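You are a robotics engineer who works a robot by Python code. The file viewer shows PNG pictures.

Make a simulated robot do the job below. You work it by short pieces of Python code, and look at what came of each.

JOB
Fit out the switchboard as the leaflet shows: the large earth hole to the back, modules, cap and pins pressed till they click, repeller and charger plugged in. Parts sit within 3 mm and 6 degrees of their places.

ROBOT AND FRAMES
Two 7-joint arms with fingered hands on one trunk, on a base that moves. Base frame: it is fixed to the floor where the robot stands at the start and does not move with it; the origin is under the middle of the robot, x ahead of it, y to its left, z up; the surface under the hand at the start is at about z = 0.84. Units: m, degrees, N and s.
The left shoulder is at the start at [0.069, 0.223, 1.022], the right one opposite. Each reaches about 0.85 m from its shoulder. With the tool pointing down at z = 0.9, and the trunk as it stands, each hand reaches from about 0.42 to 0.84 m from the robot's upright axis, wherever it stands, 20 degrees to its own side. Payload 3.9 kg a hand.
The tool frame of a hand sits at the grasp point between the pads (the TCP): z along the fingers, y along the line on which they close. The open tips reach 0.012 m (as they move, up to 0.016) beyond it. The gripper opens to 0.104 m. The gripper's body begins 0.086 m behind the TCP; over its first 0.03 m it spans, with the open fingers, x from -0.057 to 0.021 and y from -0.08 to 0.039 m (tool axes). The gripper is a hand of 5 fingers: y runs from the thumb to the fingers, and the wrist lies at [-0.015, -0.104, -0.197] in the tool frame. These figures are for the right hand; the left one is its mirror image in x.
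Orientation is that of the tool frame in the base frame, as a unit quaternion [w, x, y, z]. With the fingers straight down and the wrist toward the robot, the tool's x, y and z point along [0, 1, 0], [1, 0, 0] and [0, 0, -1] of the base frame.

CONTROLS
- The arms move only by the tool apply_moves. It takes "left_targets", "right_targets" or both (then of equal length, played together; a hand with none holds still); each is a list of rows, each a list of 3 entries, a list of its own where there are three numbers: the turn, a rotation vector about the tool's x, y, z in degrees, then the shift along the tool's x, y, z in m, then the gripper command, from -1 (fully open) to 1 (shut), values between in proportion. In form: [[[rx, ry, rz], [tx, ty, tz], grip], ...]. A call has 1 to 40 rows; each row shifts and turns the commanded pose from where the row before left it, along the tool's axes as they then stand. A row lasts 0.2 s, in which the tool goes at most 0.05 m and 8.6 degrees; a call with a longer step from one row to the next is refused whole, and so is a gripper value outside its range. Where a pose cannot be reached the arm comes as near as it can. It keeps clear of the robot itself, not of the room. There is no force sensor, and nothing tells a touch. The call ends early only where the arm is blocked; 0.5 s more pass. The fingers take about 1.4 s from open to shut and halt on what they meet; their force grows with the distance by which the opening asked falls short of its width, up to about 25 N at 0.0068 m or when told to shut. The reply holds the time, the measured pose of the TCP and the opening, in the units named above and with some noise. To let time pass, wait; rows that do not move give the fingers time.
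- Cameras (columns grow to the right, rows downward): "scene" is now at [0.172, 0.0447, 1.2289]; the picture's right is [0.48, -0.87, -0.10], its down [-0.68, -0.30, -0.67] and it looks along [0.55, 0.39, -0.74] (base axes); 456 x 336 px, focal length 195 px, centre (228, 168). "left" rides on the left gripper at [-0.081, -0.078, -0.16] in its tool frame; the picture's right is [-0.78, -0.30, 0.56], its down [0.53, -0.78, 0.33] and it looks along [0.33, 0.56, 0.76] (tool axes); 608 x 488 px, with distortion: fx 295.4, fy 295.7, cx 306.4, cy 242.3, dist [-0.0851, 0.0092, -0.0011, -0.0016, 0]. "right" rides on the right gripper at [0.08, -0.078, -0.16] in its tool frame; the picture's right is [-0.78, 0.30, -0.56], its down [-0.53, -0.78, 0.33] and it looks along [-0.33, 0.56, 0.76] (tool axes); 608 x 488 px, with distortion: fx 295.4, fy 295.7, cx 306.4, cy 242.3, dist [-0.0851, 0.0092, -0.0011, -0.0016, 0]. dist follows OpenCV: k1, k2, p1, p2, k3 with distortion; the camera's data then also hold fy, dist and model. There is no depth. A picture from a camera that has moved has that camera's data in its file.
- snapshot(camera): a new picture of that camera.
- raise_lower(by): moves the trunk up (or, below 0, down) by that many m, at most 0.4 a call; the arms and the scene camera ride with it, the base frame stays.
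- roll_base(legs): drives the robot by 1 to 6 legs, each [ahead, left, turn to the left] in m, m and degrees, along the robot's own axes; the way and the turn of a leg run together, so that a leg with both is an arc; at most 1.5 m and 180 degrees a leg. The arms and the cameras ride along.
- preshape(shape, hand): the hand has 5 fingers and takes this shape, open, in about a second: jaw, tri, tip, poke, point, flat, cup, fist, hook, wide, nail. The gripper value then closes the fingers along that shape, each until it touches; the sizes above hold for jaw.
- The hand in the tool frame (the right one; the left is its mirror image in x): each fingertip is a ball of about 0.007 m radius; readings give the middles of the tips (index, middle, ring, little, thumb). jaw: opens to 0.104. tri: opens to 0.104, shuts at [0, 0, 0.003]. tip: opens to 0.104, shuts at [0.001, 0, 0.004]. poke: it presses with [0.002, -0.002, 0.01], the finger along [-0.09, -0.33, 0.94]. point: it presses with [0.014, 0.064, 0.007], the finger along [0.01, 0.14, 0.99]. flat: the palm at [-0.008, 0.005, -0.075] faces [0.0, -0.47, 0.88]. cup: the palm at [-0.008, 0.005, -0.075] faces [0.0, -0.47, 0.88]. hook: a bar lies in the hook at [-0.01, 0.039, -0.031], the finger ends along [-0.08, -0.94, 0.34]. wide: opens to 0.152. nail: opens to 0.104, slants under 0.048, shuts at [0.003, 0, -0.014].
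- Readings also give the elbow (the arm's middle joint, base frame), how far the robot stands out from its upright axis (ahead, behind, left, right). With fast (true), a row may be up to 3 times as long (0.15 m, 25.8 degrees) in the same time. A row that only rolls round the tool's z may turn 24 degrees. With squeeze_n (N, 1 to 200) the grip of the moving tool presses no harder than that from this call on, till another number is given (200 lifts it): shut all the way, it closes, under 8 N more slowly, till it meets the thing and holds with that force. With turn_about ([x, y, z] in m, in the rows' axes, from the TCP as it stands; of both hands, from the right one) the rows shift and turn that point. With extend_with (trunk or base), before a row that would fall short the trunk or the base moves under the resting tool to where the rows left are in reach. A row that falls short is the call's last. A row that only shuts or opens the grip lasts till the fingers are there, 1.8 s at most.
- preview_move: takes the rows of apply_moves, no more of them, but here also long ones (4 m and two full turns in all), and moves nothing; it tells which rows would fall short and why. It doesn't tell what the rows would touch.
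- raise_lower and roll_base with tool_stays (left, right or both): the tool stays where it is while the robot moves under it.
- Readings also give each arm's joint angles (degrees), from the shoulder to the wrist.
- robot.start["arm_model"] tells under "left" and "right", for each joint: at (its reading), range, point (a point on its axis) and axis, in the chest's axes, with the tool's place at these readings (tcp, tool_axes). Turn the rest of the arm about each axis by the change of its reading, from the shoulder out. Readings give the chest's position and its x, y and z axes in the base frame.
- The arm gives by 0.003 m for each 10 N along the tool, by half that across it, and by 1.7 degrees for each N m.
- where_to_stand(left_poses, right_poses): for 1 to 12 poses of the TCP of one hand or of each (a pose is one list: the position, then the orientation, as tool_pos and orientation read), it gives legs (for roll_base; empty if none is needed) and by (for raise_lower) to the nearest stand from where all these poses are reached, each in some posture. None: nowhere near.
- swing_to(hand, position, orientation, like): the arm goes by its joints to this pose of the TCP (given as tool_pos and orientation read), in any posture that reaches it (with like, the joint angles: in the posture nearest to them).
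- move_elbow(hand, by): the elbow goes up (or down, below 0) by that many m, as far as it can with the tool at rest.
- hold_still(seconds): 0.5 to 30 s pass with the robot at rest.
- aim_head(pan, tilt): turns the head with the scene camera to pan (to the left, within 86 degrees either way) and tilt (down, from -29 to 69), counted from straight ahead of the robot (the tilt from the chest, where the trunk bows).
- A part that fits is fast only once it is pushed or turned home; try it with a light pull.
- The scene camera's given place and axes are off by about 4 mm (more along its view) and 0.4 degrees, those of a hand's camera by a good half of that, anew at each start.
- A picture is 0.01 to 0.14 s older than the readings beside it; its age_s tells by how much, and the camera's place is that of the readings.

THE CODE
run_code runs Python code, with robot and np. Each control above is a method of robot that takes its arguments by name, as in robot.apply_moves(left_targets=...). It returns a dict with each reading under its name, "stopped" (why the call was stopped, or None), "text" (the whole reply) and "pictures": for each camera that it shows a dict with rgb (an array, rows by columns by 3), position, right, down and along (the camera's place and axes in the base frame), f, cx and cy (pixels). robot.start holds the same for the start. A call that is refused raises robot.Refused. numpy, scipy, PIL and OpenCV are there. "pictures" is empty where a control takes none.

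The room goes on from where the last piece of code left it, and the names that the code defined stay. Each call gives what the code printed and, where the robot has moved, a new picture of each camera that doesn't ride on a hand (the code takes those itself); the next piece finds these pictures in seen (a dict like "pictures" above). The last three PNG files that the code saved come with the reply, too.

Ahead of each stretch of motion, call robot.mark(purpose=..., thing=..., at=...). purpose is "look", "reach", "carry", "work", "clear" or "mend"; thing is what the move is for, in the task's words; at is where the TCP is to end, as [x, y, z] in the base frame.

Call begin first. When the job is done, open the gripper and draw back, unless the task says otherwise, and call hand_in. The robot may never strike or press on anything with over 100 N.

Request:
begin()

```text
The code runs in /workdir/runs/start0.
time_s: 0.0
left_tool_pos: [0.3999, 0.3072, 1.1513]
left_orientation: [0.0, 0.707, 0.708, -0.001]
left_finger_gap: 0.1036
left_shape: jaw
left_fingertips: [[-0.0063, 0.0578, 0.0033], [0.0117, 0.0595, 0.0044], [0.0279, 0.0603, -0.0004], [0.0424, 0.0568, -0.0191], [0.0002, -0.0584, 0.0022]]
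left_joint angles: [134.1, 61.5, -60.1, 106.7, 95.4, -115.2, 45.7]
left_elbow: [0.2096, 0.5025, 1.1196]
right_tool_pos: [0.4343, -0.0525, 1.1008]
right_orientation: [-0.001, 0.707, 0.707, -0.001]
right_finger_gap: 0.1038
right_shape: jaw
right_fingertips: [[0.0055, 0.0583, 0.0026], [-0.0116, 0.0588, 0.0042], [-0.0281, 0.0596, 0.0004], [-0.0433, 0.0567, -0.0188], [0.0001, -0.0588, 0.0019]]
right_joint angles: [125.8, 22.9, -61.9, 106.5, -95.8, 115.1, -100.7]
right_elbow: [0.3466, -0.3319, 1.1555]
trunk travel left (down, up): [-0.15, 0.241]
robot x, y, heading: [0.0041, -0.0014, -0.1]
stands out: [0.51, 0.432, 0.58, 0.404]
chest position: [0.0314, 0.001, 1.0295]
chest axes: [[0.9783, -0.0003, -0.2074], [0.0, 1.0, -0.0012], [0.2074, 0.0012, 0.9783]]
head pan, tilt: [29.5, 37.6]
at 0 s; pictures: scene
```

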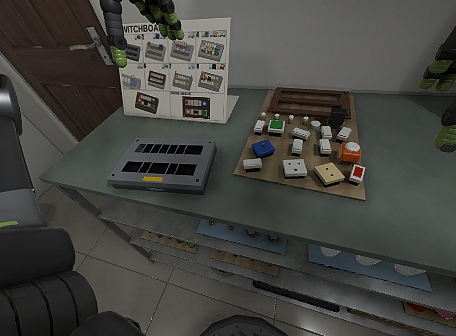

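```python
from PIL import Image
import cv2, json
print({k:(v if k not in('pictures','text') else None) for k,v in robot.start.items()})
def save(p,name,scale=1,crop=None):
    im=Image.fromarray(p['rgb'])
    if crop: im=im.crop(crop)
    if scale!=1: im=im.resize((int(im.width*scale),int(im.height*scale)),Image.LANCZOS)
    im.save(name)
S=robot.snapshot(camera='scene')['pictures']['scene']
L=robot.snapshot(camera='left')['pictures']['left']
R=robot.snapshot(camera='right')['pictures']['right']
print({k:v for k,v in L.items() if k!='rgb'})
save(S,'s.png',3);save(L,'l.png',2);save(R,'r.png',2)
```

```text
{'stopped': None, 'text': None, 'time_s': 0.0, 'left_tool_pos': [0.3999, 0.3072, 1.1513], 'left_orientation': [0.0, 0.707, 0.708, -0.001], 'left_finger_gap': 0.1036, 'left_shape': 'jaw', 'left_fingertips': [[-0.0063, 0.0578, 0.0033], [0.0117, 0.0595, 0.0044], [0.0279, 0.0603, -0.0004], [0.0424, 0.0568, -0.0191], [0.0002, -0.0584, 0.0022]], 'left_joint angles': [134.1, 61.5, -60.1, 106.7, 95.4, -115.2, 45.7], 'left_elbow': [0.2096, 0.5025, 1.1196], 'right_tool_pos': [0.4343, -0.0525, 1.1008], 'right_orientation': [-0.001, 0.707, 0.707, -0.001], 'right_finger_gap': 0.1038, 'right_shape': 'jaw', 'right_fingertips': [[0.0055, 0.0583, 0.0026], [-0.0116, 0.0588, 0.0042], [-0.0281, 0.0596, 0.0004], [-0.0433, 0.0567, -0.0188], [0.0001, -0.0588, 0.0019]], 'right_joint angles': [125.8, 22.9, -61.9, 106.5, -95.8, 115.1, -100.7], 'right_elbow': [0.3466, -0.3319, 1.1555], 'trunk travel left (down, up)': [-0.15, 0.241], 'robot x, y, heading': [0.0041, -0.0014, -0.1], 'stands out': [0.51, 0.432, 0.58, 0.404], 'chest position': [0.0314, 0.001, 1.0295], 'chest axes': [[0.9783, -0.0003, -0.2074], [0.0, 1.0, -0.0012], [0.2074, 0.0012, 0.9783]], 'head pan, tilt': [29.5, 37.6], 'pictures':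 None, 'arm_model': {'left': {'at': [134.06, 61.55, -60.06, 106.67, 95.42, -115.24, 45.74], 'range': [[-66.0, 170.0], [-23.0, 147.0], [-147.0, 147.0], [2.0, 144.0], [-164.0, 164.0], [-115.0, 115.0], [-172.0, 172.0]], 'point': [[0.0381, 0.1523, 0.0005], [0.0381, 0.2218, 0.0006], [0.0717, 0.3082, 0.0333], [0.154, 0.5015, 0.1274], [0.1707, 0.4532, 0.212], [0.1897, 0.3198, 0.3674], [0.2313, 0.3198, 0.3313]], 'axis': [[0.0003, -1.0, -0.0012], [-0.6965, -0.001, 0.7175], [-0.3416, -0.8789, -0.3329], [0.9185, -0.2372, -0.3164], [-0.0927, 0.6486, -0.7555], [-0.4694, -0.6976, -0.5413], [-0.7547, -0.0012, 0.656]], 'slides': [False, False, False, False, False, False, False], 'tcp': [0.3329, 0.3051, 0.1961], 'tool_axes': [[-0.0006, 1.0, 0.0011], [0.9781, 0.0003, 0.2079], [0.2079, 0.0012, -0.9781]]}, 'right': {'at': [125.75, 22.93, -61.91, 106.54, -95.85, 115.1, -100.7], 'range': [[-66.0, 170.0], [-23.0, 147.0], [-147.0, 147.0], [2.0, 144.0], [-164.0, 164.0], [-115.0, 115.0], [-172.0, 172.0]], 'point': [[0.0382, -0.1548, 0.0002], [0.0382, -0.2243, 0.0001], [0.1116, -0.2626, 0.0531], [0.2829, -0.3358, 0.1883], [0.2769, -0.2526, 0.2413], [0.2337, -0.0698, 0.3249], [0.2752, -0.0697, 0.2888]], 'axis': [[0.0003, -1.0, -0.0012], [0.5856, 0.0011, -0.8106], [0.7467, -0.39, 0.5389], [-0.6652, -0.4346, 0.6071], [-0.21, 0.8892, 0.4064], [-0.645, 0.1864, -0.7411], [0.7545, 0.0012, -0.6563]], 'slides': [False, False, False, False, False, False, False], 'tcp': [0.3768, -0.0545, 0.1536], 'tool_axes': [[-0.0004, 1.0, 0.0014], [0.9782, 0.0001, 0.2076], [0.2076, 0.0014, -0.9782]]}}}
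{'position': array([0.3227, 0.2275, 1.3121]), 'right': array([-0.2967, -0.7764, -0.5561]), 'down': array([-0.7768,  0.535 , -0.3323]), 'along': array([ 0.5555,  0.3333, -0.7618]), 'f': 295.4, 'cx': 306.4, 'cy': 242.3, 'fy': 295.7, 'dist': array([-0.0851,  0.0092, -0.0011, -0.0016,  0.    ]), 'model': 'radial', 'age_s': 0.081}
at 0 s; pictures: s.png, l.png, r.png
```

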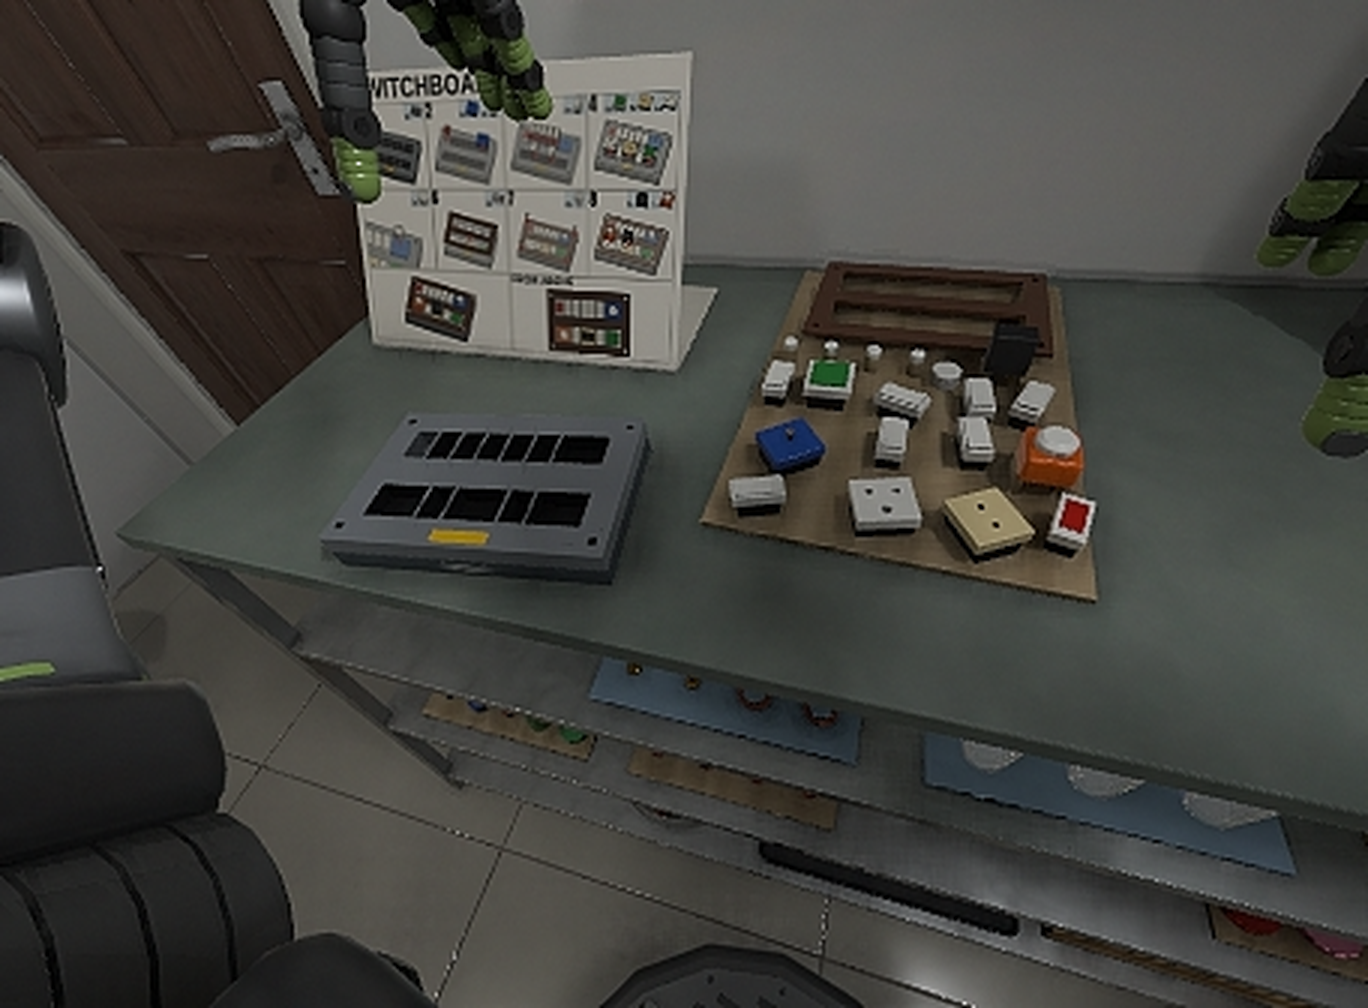

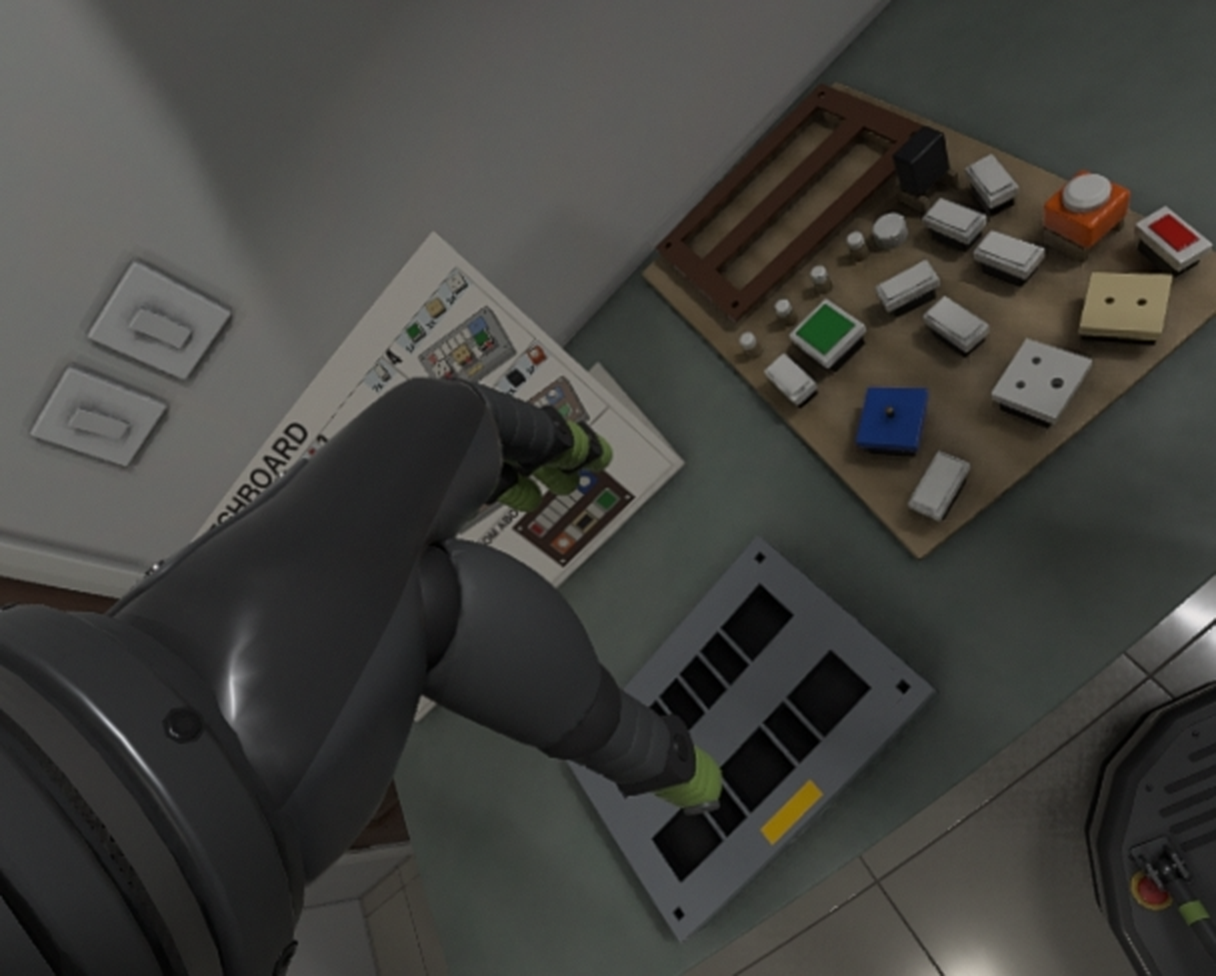

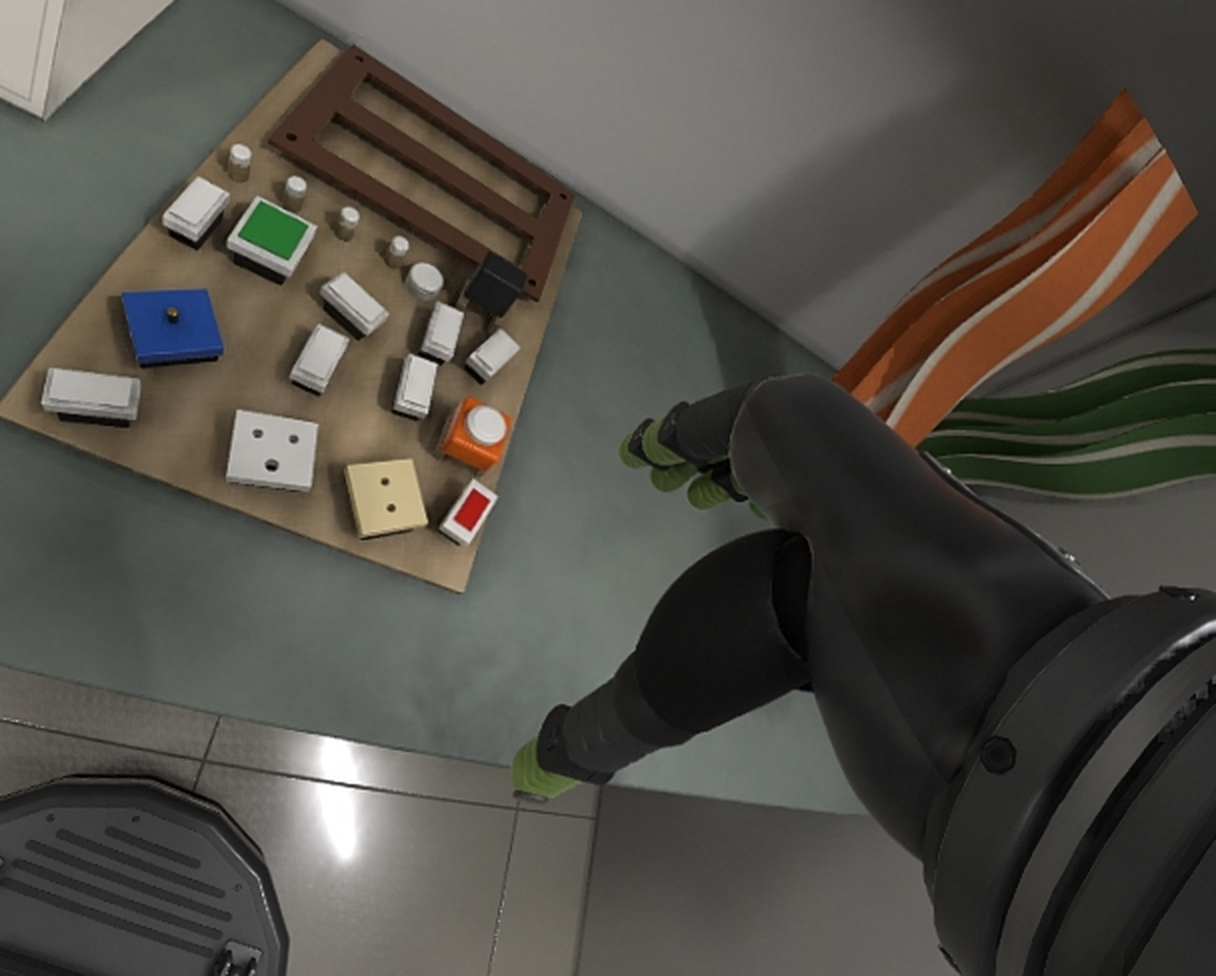

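```python
def avg(cam,n=8):
    ps=[robot.snapshot(camera=cam)['pictures'][cam] for _ in range(n)]
    p=dict(ps[-1]); p['rgb']=np.clip(np.mean([q['rgb'].astype(float) for q in ps],0),0,255).astype(np.uint8)
    for k in ('position','right','down','along'):
        p[k]=np.mean([q[k] for q in ps],0)
    return p
S=avg('scene',12);L=avg('left');R=avg('right')
S0,L0,R0=S,L,R
save(S,'s.png',10,(115,10,240,130));save(L,'l.png',6,(160,110,350,310))
import time
```

```text
at 0 s; pictures: s.png, l.png
```

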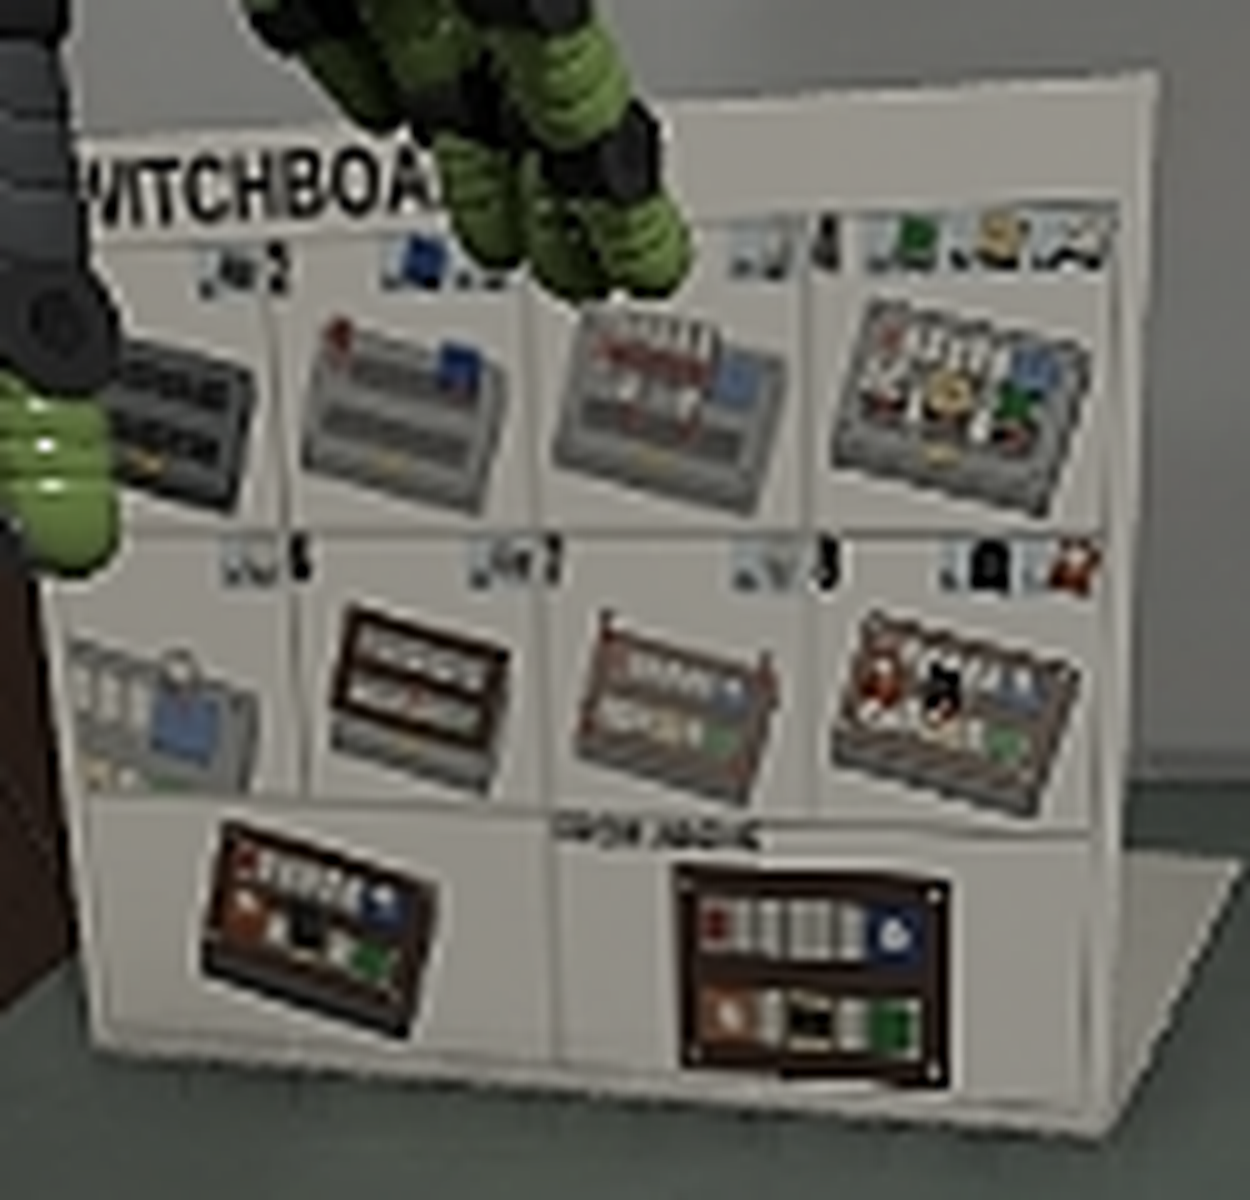

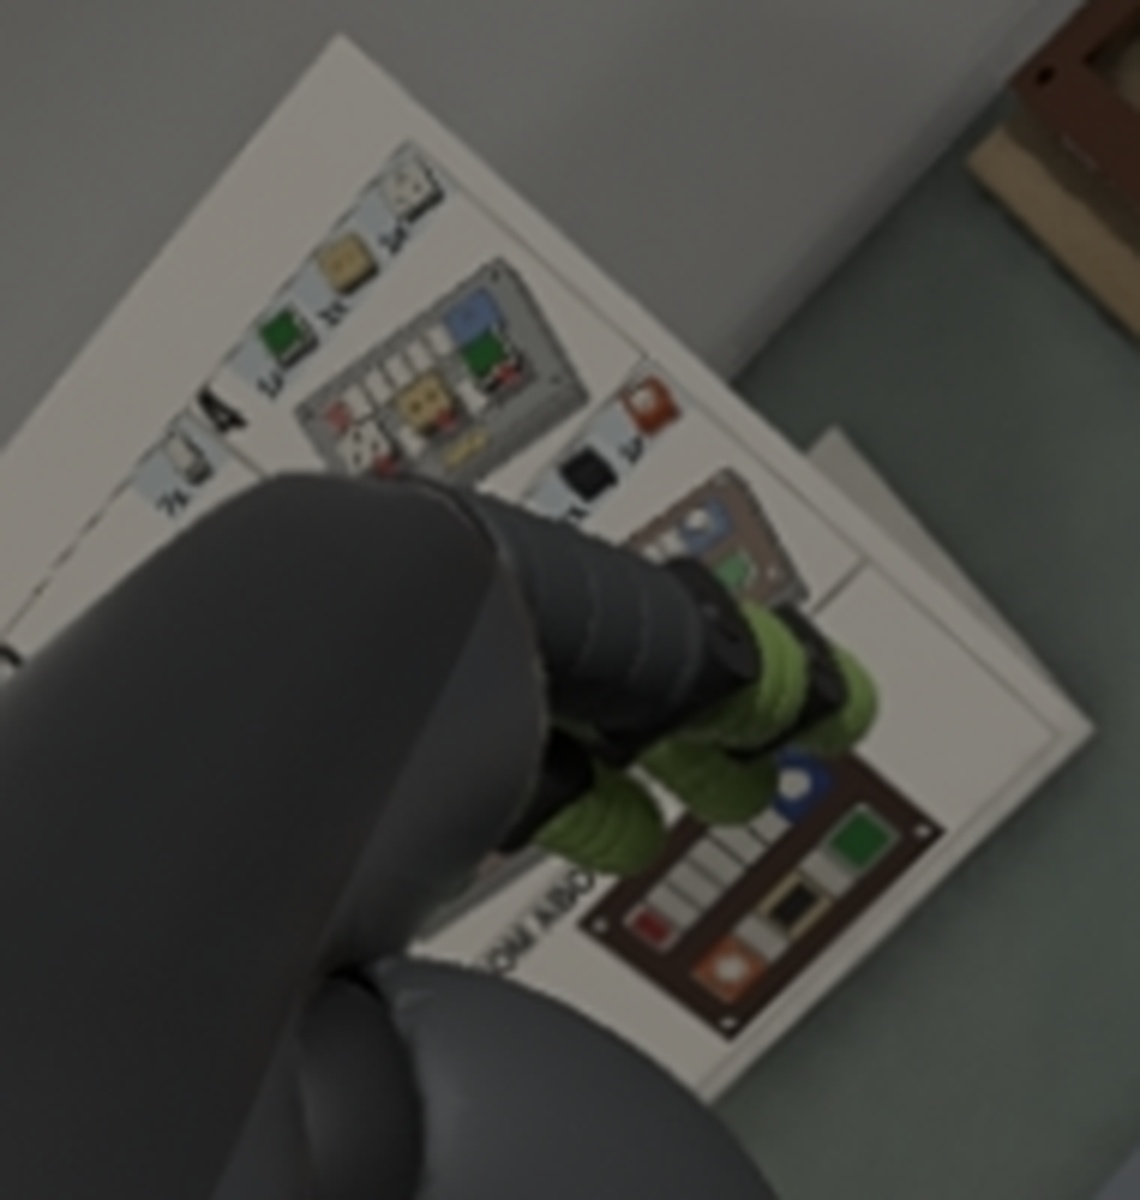

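```python
from scipy.spatial.transform import Rotation as Rot
from scipy.optimize import least_squares
from PIL import ImageDraw
np.set_printoptions(precision=4,suppress=True,linewidth=150)
def camR(p):
    M=np.array([p['right'],p['down'],p['along']],float)
    U,_,Vt=np.linalg.svd(M); return U@Vt
def proj(p,X):
    X=np.asarray(X,float); sh=X.shape[:-1]; X=X.reshape(-1,3)
    c=(X-np.array(p['position']))@camR(p).T
    x=c[:,0]/c[:,2];y=c[:,1]/c[:,2]
    if p.get('dist') is not None:
        k1,k2,p1,p2,k3=p['dist'];r2=x*x+y*y;rad=1+k1*r2+k2*r2**2+k3*r2**3
        x,y=x*rad+2*p1*x*y+p2*(r2+2*x*x), y*rad+p1*(r2+2*y*y)+2*p2*x*y
    uv=np.stack([p['f']*x+p['cx'],p.get('fy',p['f'])*y+p['cy']],-1)
    uv[c[:,2]<0.01]=-1e4
    return uv.reshape(sh+(2,))
def ray(p,uv):
    uv=np.asarray(uv,float).reshape(-1,2)
    K=np.array([[p['f'],0,p['cx']],[0,p.get('fy',p['f']),p['cy']],[0,0,1]])
    d=np.array(p['dist'],float) if p.get('dist') is not None else np.zeros(5)
    n=cv2.undistortPointsIter(uv.reshape(-1,1,2),K,d,None,None,(3,50,1e-9)).reshape(-1,2)
    v=np.c_[n,np.ones(len(n))]@camR(p)
    return v/np.linalg.norm(v,axis=1,keepdims=True)
def onz(p,uv,z):
    v=ray(p,uv);o=np.array(p['position'])
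    return (o+v*((z-o[2])/v[:,2])[:,None]).squeeze()
def tri(obs):
    A=np.zeros((3,3));b=np.zeros(3)
    for p,uv in obs:
        v=ray(p,uv)[0];M=np.eye(3)-np.outer(v,v);A+=M;b+=M@np.array(p['position'])
    X=np.linalg.solve(A,b)
    return X,[np.round(proj(p,X)-np.array(uv),1) for p,uv in obs]
def ortho(p,z,xr,yr,res=0.0005,grid=0.02,name=None,gain=1.0):
    xs=np.arange(xr[1],xr[0],-res);ys=np.arange(yr[1],yr[0],-res)
    Y,X=np.meshgrid(ys,xs)
    uv=proj(p,np.stack([X,Y,np.full_like(X,z)],-1)).astype(np.float32)
    im=cv2.remap(p['rgb'],uv[...,0],uv[...,1],cv2.INTER_CUBIC)
    im=Image.fromarray(np.clip(im*gain,0,255).astype(np.uint8));d=ImageDraw.Draw(im)
    if grid:
        for x in np.arange(np.ceil(xr[0]/grid)*grid,xr[1],grid):
            r=(xr[1]-x)/res;d.line([(0,r),(8,r)],fill=(255,255,0));d.text((10,r-5),'%.2f'%x,fill=(255,255,0))
            for y in np.arange(np.ceil(yr[0]/grid)*grid,yr[1],grid):
                c=(yr[1]-y)/res;d.ellipse([c-1,r-1,c+1,r+1],fill=(0,255,255))
        for y in np.arange(np.ceil(yr[0]/grid)*grid,yr[1],grid):
            c=(yr[1]-y)/res;d.line([(c,0),(c,8)],fill=(255,255,0));d.text((c-10,10),'%.2f'%y,fill=(255,255,0))
    if name: im.save(name)
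    return im
pts={'trayFL':[(S,(701/3-.5,521/3-.5)),(L,(919/2-.5,557/2-.5))],
'trayFR':[(S,(1096/3-.5,599/3-.5)),(R,(463/2-.5,592/2-.5))],
'earth':[(S,(886/3-.5,509/3-.5)),(L,(1057/2-.5,382/2-.5)),(R,(272/2-.5,464/2-.5))],
'y1':[(S,(981/3-.5,507/3-.5)),(L,(1110/2-.5,300/2-.5)),(R,(385/2-.5,481/2-.5))],
'red':[(S,(1075/3-.5,516/3-.5)),(L,(1174/2-.5,234/2-.5)),(R,(473/2-.5,509/2-.5))],
'green':[(S,(830/3-.5,374/3-.5)),(L,(828/2-.5,331/2-.5)),(R,(273/2-.5,231/2-.5))],
'pin1':[(S,(791/3-.5,342/3-.5)),(L,(747/2-.5,341/2-.5)),(R,(240/2-.5,153/2-.5))],
'cap':[(S,(947/3-.5,370/3-.5)),(L,(890/2-.5,227/2-.5)),(R,(425/2-.5,277/2-.5))],
'rep':[(S,(1059/3-.5,438/3-.5)),(L,(1087/2-.5,190/2-.5)),(R,(487/2-.5,423/2-.5))],
'holeFR':[(S,(592/3-.5,541/3-.5)),(L,(903/2-.5,686/2-.5))],
'holeFL':[(S,(339/3-.5,524/3-.5)),(L,(679/2-.5,913/2-.5))],
'holeBR':[(S,(630/3-.5,427/3-.5)),(L,(760/2-.5,557/2-.5))],
'coverFL':[(S,(815/3-.5,326/3-.5)),(L,(735/2-.5,304/2-.5)),(R,(292/2-.5,136/2-.5))],
'coverBL':[(L,(669/2-.5,245/2-.5)),(R,(359/2-.5,59/2-.5))],
'coverBR':[(L,(822/2-.5,95/2-.5)),(R,(562/2-.5,197/2-.5))],
'leafBR':[(S,(677/3-.5,371/3-.5)),(L,(683/2-.5,463/2-.5)),(R,(44/2-.5,119/2-.5))],
'leafTR':[(S,(692/3-.5,52/3-.5)),(L,(433/2-.5,232/2-.5))],
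}
for k,o in pts.items(): print(k,*tri(o))
ortho(R,0.865,(0.33,0.76),(-0.12,0.3),0.0004,name='r.png')
ortho(L,0.865,(0.2,0.76),(-0.12,0.6),0.0006,name='l.png',gain=1.3)
ortho(S,0.865,(0.1,0.76),(-0.3,0.7),0.0008,0.05,name='s.png')
```

```text
trayFL [0.4485 0.2241 0.8452] [array([ 1. , -0.5]), array([-0.3,  1.9])]
trayFR [ 0.5046 -0.0726  0.8366] [array([1.1, 0.3]), array([-1.1, -0.7])]
earth [0.5015 0.082  0.8703] [array([ 2. , -0.3]), array([-1.5,  1.1]), array([-2.3,  0.4])]
y1 [0.5321 0.0183 0.8704] [array([ 1.8, -0.4]), array([-1.3,  1.1]), array([-1.6,  0.4])]
red [ 0.5481 -0.0437  0.8715] [array([ 1.7, -0.3]), array([-1.4,  0.3]), array([-1.7,  0.6])]
green [0.65   0.1813 0.8724] [array([ 1.5, -0.2]), array([-1.2,  0.3]), array([-2.4,  0.4])]
pin1 [0.7004 0.2428 0.8643] [array([ 1.3, -0.1]), array([-0.8,  0.4]), array([-2.1, -0.3])]
cap [0.7131 0.0824 0.8604] [array([ 1.4, -0.3]), array([-0.5,  0.8]), array([-1.3, -0.3])]
rep [ 0.602  -0.0185  0.8962] [array([ 1.6, -0.3]), array([-0.8,  0.9]), array([-1.3, -0.1])]
holeFR [0.3701 0.2765 0.8798] [array([ 1. , -0.4]), array([-0.3,  1.8])]
holeFL [0.2931 0.4885 0.8802] [array([ 0.8, -0.1]), array([-0.4,  1.4])]
holeBR [0.4988 0.3234 0.8788] [array([ 0.8, -0.4]), array([-0.3,  1.6])]
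coverFL [0.7545 0.2339 0.8562] [array([ 1.7, -0.6]), array([-1. ,  1.2]), array([-1.9,  0.3])]
coverBL [0.8911 0.2535 0.8579] [array([-0., -0.]), array([-0.,  0.])]
coverBR [0.9257 0.0275 0.859 ] [array([0.2, 0.3]), array([ 0.2, -0.3])]
leafBR [0.6473 0.3603 0.8317] [array([1.3, 0. ]), array([-0.8,  0.6]), array([-2.3, -0.4])]
leafTR [0.7843 0.3891 1.1034] [array([ 0.7, -0.8]), array([0.1, 1.7])]
at 0 s; pictures: r.png, l.png, s.png
```

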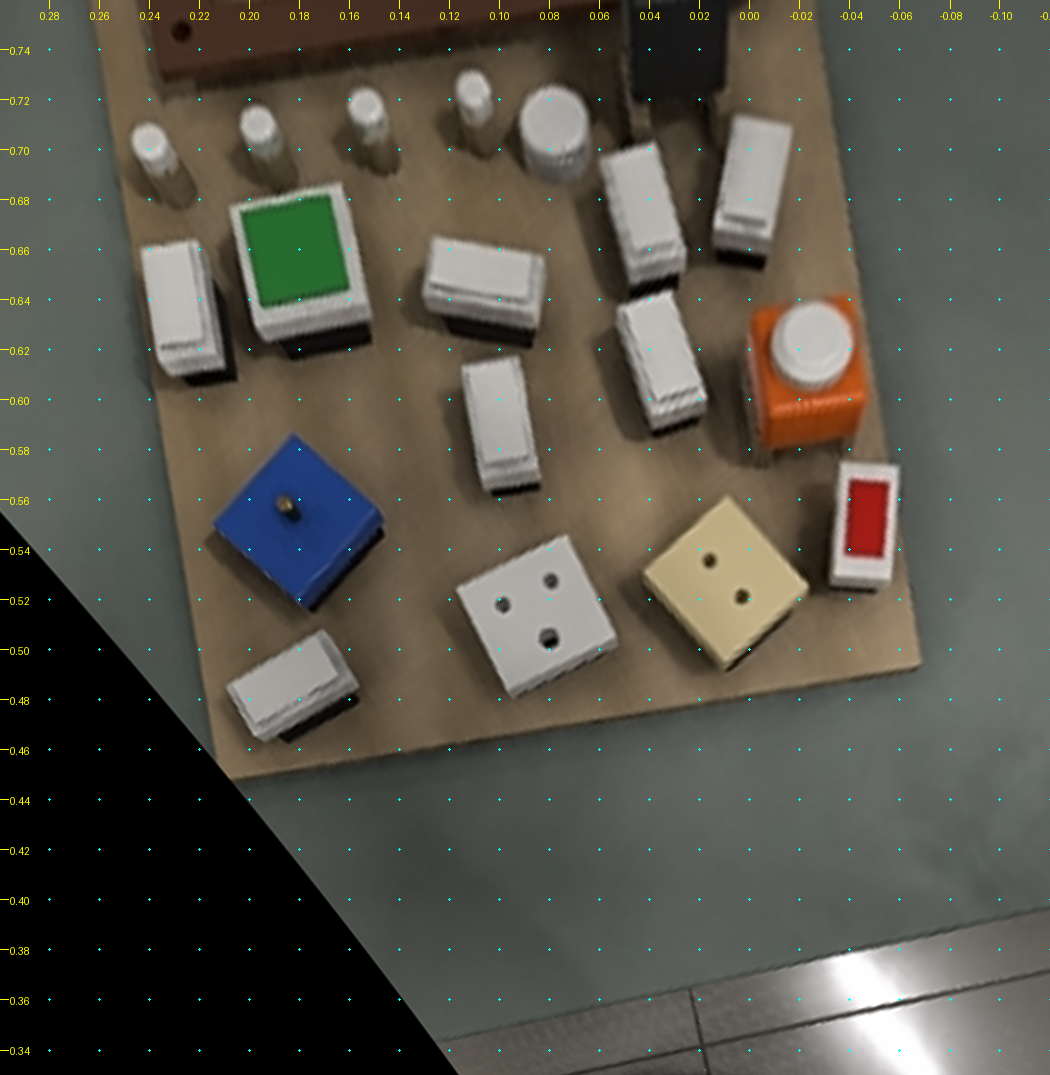

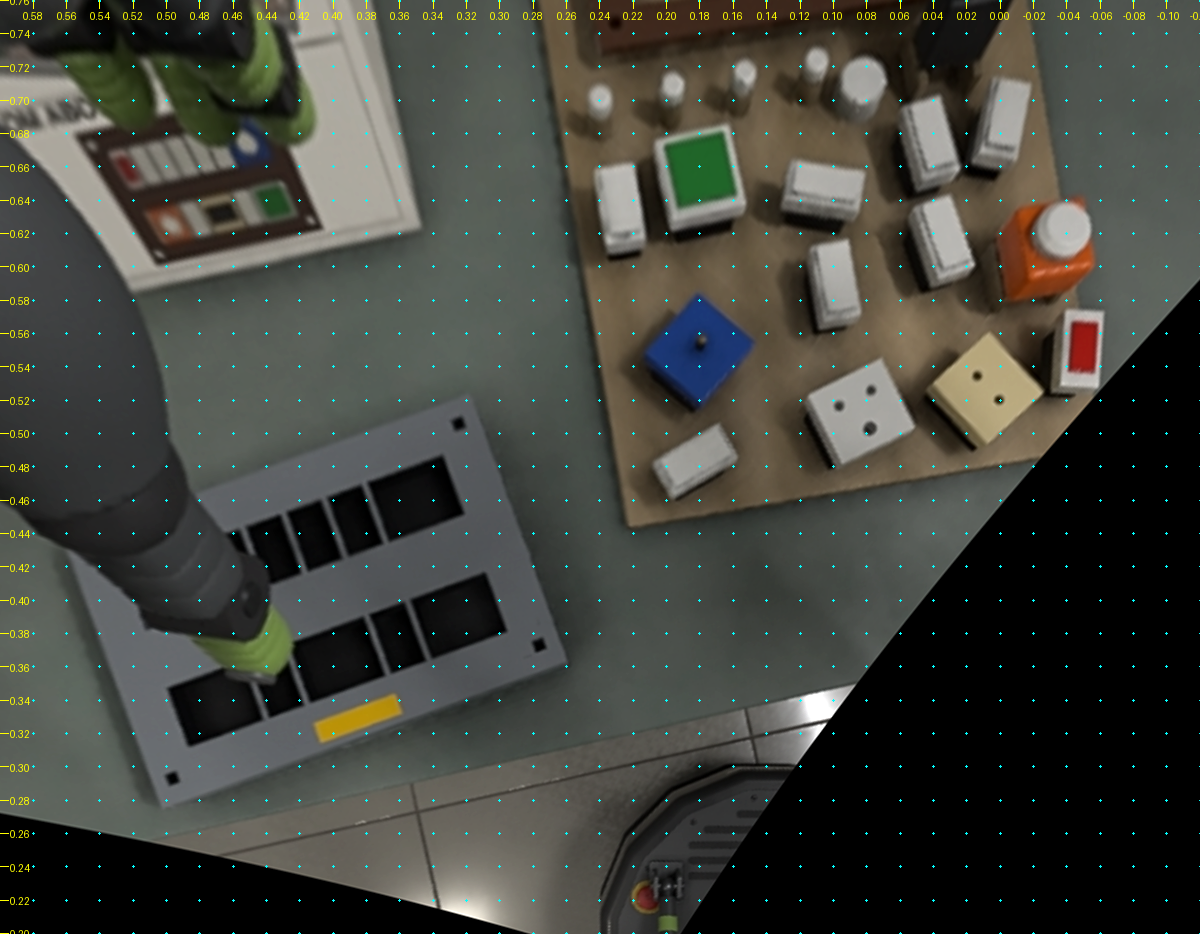

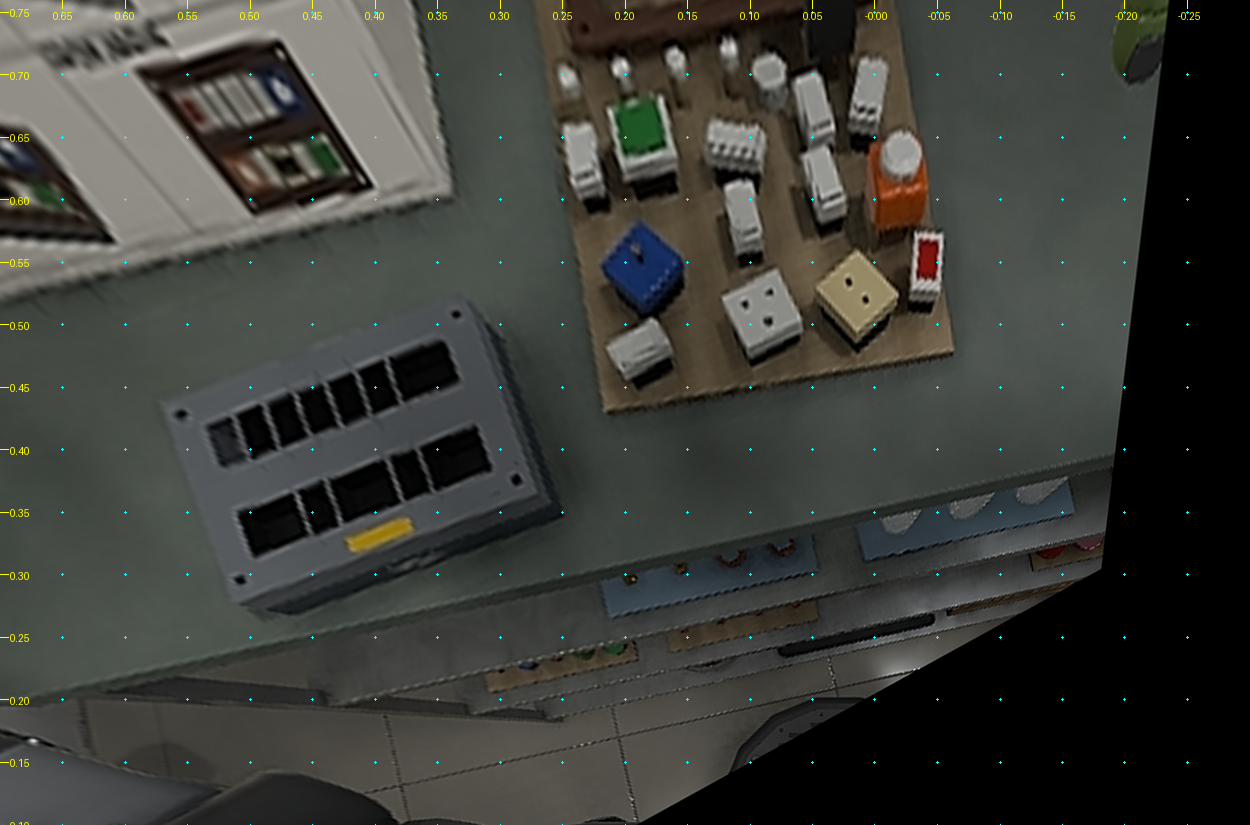

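```python
AM=robot.start['arm_model']
def fk(hand,q,chest=None,full=False):
    m=AM[hand];Rm=np.eye(3);t=np.zeros(3);P=[]
    for i in range(7):
        a=np.array(m['axis'][i]);a=a/np.linalg.norm(a);p=np.array(m['point'][i])
        P.append(Rm@p+t)
        Ri=Rot.from_rotvec(a*np.radians(q[i]-m['at'][i])).as_matrix()
        t=Rm@(p-Ri@p)+t;Rm=Rm@Ri
    pos=Rm@np.array(m['tcp'])+t;Rt=Rm@np.array(m['tool_axes']).T
    if chest is not None:
        cp,cR=chest;pos=cR@pos+cp;Rt=cR@Rt;P=[cR@p+cp for p in P]
    return (pos,Rt,np.array(P)) if full else (pos,Rt)
def chest_of(r): return np.array(r['chest position']),np.array(r['chest axes']).T
CH0=chest_of(robot.start)
def Rdown(yaw,tilt=0,roll=0):
    a=np.radians(yaw);y=np.array([np.cos(a),np.sin(a),0]);z=np.array([0,0,-1.]);x=np.cross(y,z)
    return np.c_[x,y,z]@Rot.from_euler('xy',[tilt,roll],degrees=True).as_matrix()
def quat(Rm):
    q=Rot.from_matrix(Rm).as_quat();return [float(q[3]),float(q[0]),float(q[1]),float(q[2])]
def unquat(q): return Rot.from_quat([q[1],q[2],q[3],q[0]]).as_matrix()
for h in('left','right'):
    p,Rt,P=fk(h,AM[h]['at'],CH0,True);print(h,p,P,np.linalg.norm(P[3]-P[1]),np.linalg.norm(P[5]-P[3]),Rt.T@(P[5]-p))
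# floor extents of base
print(onz(R,[(90/2,775/2),(150/2,780/2),(245/2,838/2),(288/2,940/2)],0.2),onz(L,[(1087/2,825/2),(1105/2,760/2),(1170/2,700/2)],0.2))
print(tri([(R,(155/2,779/2)),(L,(1170/2,700/2))]))
print('table edge',onz(R,[(0,332),(260,385),(420,406)],0.84),onz(L,[(370,487),(607,286)],0.84))
r=robot.where_to_stand(left_poses=[[0.84,0.13,0.86]+quat(Rdown(10)),[0.548,-0.044,0.87]+quat(Rdown(-90)),[0.33,0.47,0.89]+quat(Rdown(20)),[0.38,0.32,0.89]+quat(Rdown(20)),[0.685,0,0.87]+quat(Rdown(-10))]);print(r['text'])
r=robot.where_to_stand(right_poses=[[0.84,0.13,0.86]+quat(Rdown(10)),[0.548,-0.044,0.87]+quat(Rdown(90)),[0.33,0.47,0.89]+quat(Rdown(20)),[0.40,0.52,0.89]+quat(Rdown(20)),[0.685,0,0.87]+quat(Rdown(-10))]);print(r['text'])
```

```text
left [0.3977 0.3062 1.1519] [[0.0688 0.1533 1.0219]
 [0.0688 0.2228 1.0219]
 [0.1085 0.3092 1.0468]
 [0.2085 0.5026 1.1216]
 [0.2424 0.4544 1.201 ]
 [0.2932 0.3212 1.3492]
 [0.3264 0.3211 1.3053]] 0.328244309601333 0.303138481763368 [ 0.015  -0.1045 -0.1973]
right [ 0.4319 -0.0534  1.1017] [[ 0.0688 -0.1538  1.022 ]
 [ 0.0688 -0.2233  1.0219]
 [ 0.1516 -0.2616  1.0586]
 [ 0.3472 -0.3347  1.1554]
 [ 0.3523 -0.2514  1.2084]
 [ 0.3274 -0.0685  1.299 ]
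 [ 0.3605 -0.0684  1.255 ]] 0.32823692664383053 0.3030534106847973 [-0.015  -0.1044 -0.1973]
[[ 0.2467  0.1184  0.2   ]
 [ 0.2686  0.0503  0.2   ]
 [ 0.2456 -0.1009  0.2   ]
 [ 0.1446 -0.2216  0.2   ]] [[0.1699 0.2162 0.2   ]
 [0.2358 0.1482 0.2   ]
 [0.2704 0.03   0.2   ]]
(array([0.2761, 0.0439, 0.2759]), [array([-0.4,  0.8]), array([-0.7, -0.7])])
table edge [[ 0.3425  0.132   0.84  ]
 [ 0.4073 -0.1693  0.84  ]
 [ 0.4856 -0.525   0.84  ]] [[0.2415 0.4775 0.84  ]
 [0.3523 0.0783 0.84  ]]
legs: [[0.075, -0.075, 0.0], [0.0, 0.0, -15.0]]
by: -0.1
legs: [[0.0, 0.075, 0.0], [0.0, 0.0, 60.0]]
by: 0.0
at 0 s; pictures: scene
```

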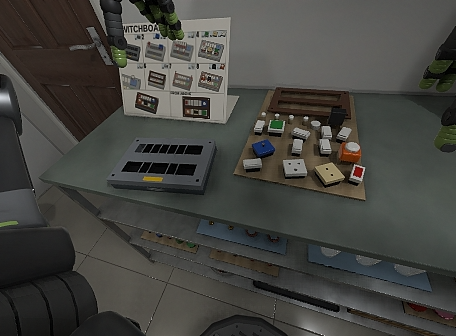

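```python
def rotm(a,th):
    K=np.array([[0,-a[2],a[1]],[a[2],0,-a[0]],[-a[1],a[0],0]]);return np.eye(3)+np.sin(th)*K+(1-np.cos(th))*K@K
AX={h:[np.array(a)/np.linalg.norm(a) for a in AM[h]['axis']] for h in AM}
PT={h:np.array(AM[h]['point']) for h in AM}
def fkJ(hand,q,chest):
    m=AM[hand];cp,cR=chest;Rm=cR.copy();t=cp.copy();P=[];A=[]
    for i in range(7):
        a=AX[hand][i];p=PT[hand][i];P.append(Rm@p+t);A.append(Rm@a)
        Ri=rotm(a,np.radians(q[i]-m['at'][i]));t=Rm@(p-Ri@p)+t;Rm=Rm@Ri
    pos=Rm@np.array(m['tcp'])+t;Rt=Rm@np.array(m['tool_axes']).T
    P=np.array(P);A=np.array(A)
    return pos,Rt,np.r_[np.cross(A,pos-P).T,A.T],P
def ik(hand,pos,Rt,chest,q0,it=60,margin=2):
    rg=np.array(AM[hand]['range']);lo=rg[:,0]+margin;hi=rg[:,1]-margin;q=np.clip(np.array(q0,float),lo,hi)
    for _ in range(it):
        p,Rr,J,P=fkJ(hand,q,chest)
        e=np.r_[pos-p,0.25*Rot.from_matrix(Rt@Rr.T).as_rotvec()];J[3:]*=0.25
        if np.linalg.norm(e)<3e-4:break
        act=np.ones(7)
        for k in range(3):
            Ja=J*act;dq=np.degrees(Ja.T@np.linalg.solve(Ja@Ja.T+2e-4*np.eye(6),e))
            bad=((q>=hi-1e-6)&(dq>0))|((q<=lo+1e-6)&(dq<0))
            if not bad.any():break
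            act[bad]=0
        dq*=min(1,15/max(abs(dq).max(),1e-9));q=np.clip(q+dq,lo,hi)
    return q,np.linalg.norm(e),P
def yawrange(hand,pos,chest,y0):
    q,e,P=ik(hand,np.array(pos),Rdown(y0),chest,AM[hand]['at'],150)
    if e>1e-3:return None
    out=[]
    for s in(-1,1):
        qq=q.copy();y=y0
        while abs(y-y0)<240:
            q2,e,P=ik(hand,np.array(pos),Rdown(y+s*8),chest,qq)
            if e>1e-3:break
            qq=q2;y+=s*8
        out.append(y)
    return out
places={'red':(0.548,-0.044,.868),'F':(0.685,0,.868),'A':(0.484,0.183,.868),'C':(0.647,0.106,.868),'white':(0.513,0.085,.868),'yel':(0.528,0.009,.868),'rep':(0.6,-0.02,.88),'chg':(0.72,0.03,.88),'pin1':(0.70,0.243,.862),'cover':(0.84,0.14,.856),'bFL':(0.33,0.475,.885),'bFR':(0.40,0.32,.885),'bBL':(0.41,0.51,.885),'bBR':(0.465,0.35,.885),'pFL':(0.293,0.488,.89),'pFR':(0.37,0.276,.89)}
def stand(x,y,h,dz=0):
    Rz=Rot.from_euler('z',h,degrees=True).as_matrix();return (Rz@CH0[0]+np.array([x,y,dz]),Rz@CH0[1])
for hand,st in [('left',(0,0,0,0)),('left',(0,0,0,0.12)),('left',(0.04,-0.02,-5,0.12)),('right',(0,0,0,0)),('right',(-0.02,0.25,15,0.12))]:
    ch=stand(*st);print(hand,st)
    sh=fkJ(hand,AM[hand]['at'],ch)[3][1]
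    print({k:yawrange(hand,v,ch,int(np.degrees(np.arctan2(v[1]-sh[1],v[0]-sh[0])))) for k,v in places.items()})
```

```text
left (0, 0, 0, 0)
{'red': [-157, 91], 'F': [-83, 53], 'A': [-221, 123], 'C': [-107, 101], 'white': [-217, 127], 'yel': [-192, 128], 'rep': [-120, 80], 'chg': [-64, 48], 'pin1': [-71, 89], 'cover': None, 'bFL': [-117, 171], 'bFR': [-216, 112], 'bBL': [-136, 136], 'bBR': [-199, 137], 'pFL': [-183, 169], 'pFR': None}
left (0, 0, 0, 0.12)
{'red': [-149, 99], 'F': [-75, 53], 'A': [-229, 99], 'C': [-107, 101], 'white': [-225, 95], 'yel': [-216, 120], 'rep': [-120, 88], 'chg': [-64, 48], 'pin1': [-71, 89], 'cover': None, 'bFL': [-189, 131], 'bFR': [-224, 104], 'bBL': [-176, 152], 'bBR': [-207, 121], 'pFL': [-191, 137], 'pFR': None}
left (0.04, -0.02, -5, 0.12)
{'red': [-229, 107], 'F': [-115, 93], 'A': [-242, 86], 'C': [-161, 143], 'white': [-240, 80], 'yel': [-241, 87], 'rep': [-200, 128], 'chg': [-95, 81], 'pin1': [-100, 124], 'cover': [-20, 28], 'bFL': [-186, 134], 'bFR': None, 'bBL': [-176, 152], 'bBR': [-208, 112], 'pFL': None, 'pFR': None}
right (0, 0, 0, 0)
{'red': [-140, 52], 'F': [-53, 35], 'A': [-20, 68], 'C': [-27, 45], 'white': [-78, 66], 'yel': [-126, 58], 'rep': [-100, 44], 'chg': [-27, 29], 'pin1': None, 'cover': None, 'bFL': None, 'bFR': None, 'bBL': None, 'bBR': None, 'pFL': None, 'pFR': [34, 82]}
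right (-0.02, 0.25, 15, 0.12)
{'red': [-252, 28], 'F': [-117, 19], 'A': [-221, 59], 'C': [-139, 37], 'white': [-236, 44], 'yel': [-245, 35], 'rep': [-248, 24], 'chg': [-98, 22], 'pin1': [-71, 41], 'cover': None, 'bFL': [-43, 101], 'bFR': [-198, 82], 'bBL': [-32, 88], 'bBR': [-201, 79], 'pFL': [-14, 106], 'pFR': [-200, 88]}
at 0 s; pictures: none, as the robot has not moved
```

```python
def zoom(p,name,box,scale,gamma=1.0,lines=None,ptsl=None):
    a=p['rgb'].astype(float)/255
    a=(a**gamma*255).astype(np.uint8)
    im=Image.fromarray(a).crop(box);im=im.resize((im.width*scale,im.height*scale),Image.BICUBIC);d=ImageDraw.Draw(im)
    f=lambda uv:((uv[0]+.5-box[0])*scale,(uv[1]+.5-box[1])*scale)
    for u in range(int(np.ceil(box[0]/10))*10,box[2],10):
        c=f((u,0))[0];d.line([(c,0),(c,6)],fill=(255,255,0))
        if u%20==0:d.text((c-8,7),str(u),fill=(255,255,0))
    for v in range(int(np.ceil(box[1]/10))*10,box[3],10):
        c=f((0,v))[1];d.line([(0,c),(6,c)],fill=(255,255,0))
        if v%20==0:d.text((8,c-5),str(v),fill=(255,255,0))
    for ln,col in (lines or []):
        ln=np.asarray(ln,float)
        if ln.shape[-1]==3: ln=proj(p,ln)
        if ln.min()<-5e3: continue
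        d.line([f(x) for x in ln],fill=col,width=1)
    for pt,col in (ptsl or []):
        pt=np.asarray(pt,float)
        if pt.shape[-1]==3: pt=proj(p,pt)
        for x in pt.reshape(-1,2):
            c=f(x);d.ellipse([c[0]-1.5,c[1]-1.5,c[0]+1.5,c[1]+1.5],fill=col)
    if name: im.save(name)
    return im
zoom(R,'r.png',(10,60,170,255),7,0.6);zoom(R,'r2.png',(150,110,290,285),7,0.6);zoom(L,'l.png',(370,55,608,270),5,0.6);
```

```text
at 0 s; pictures: r.png, r2.png, l.png
```

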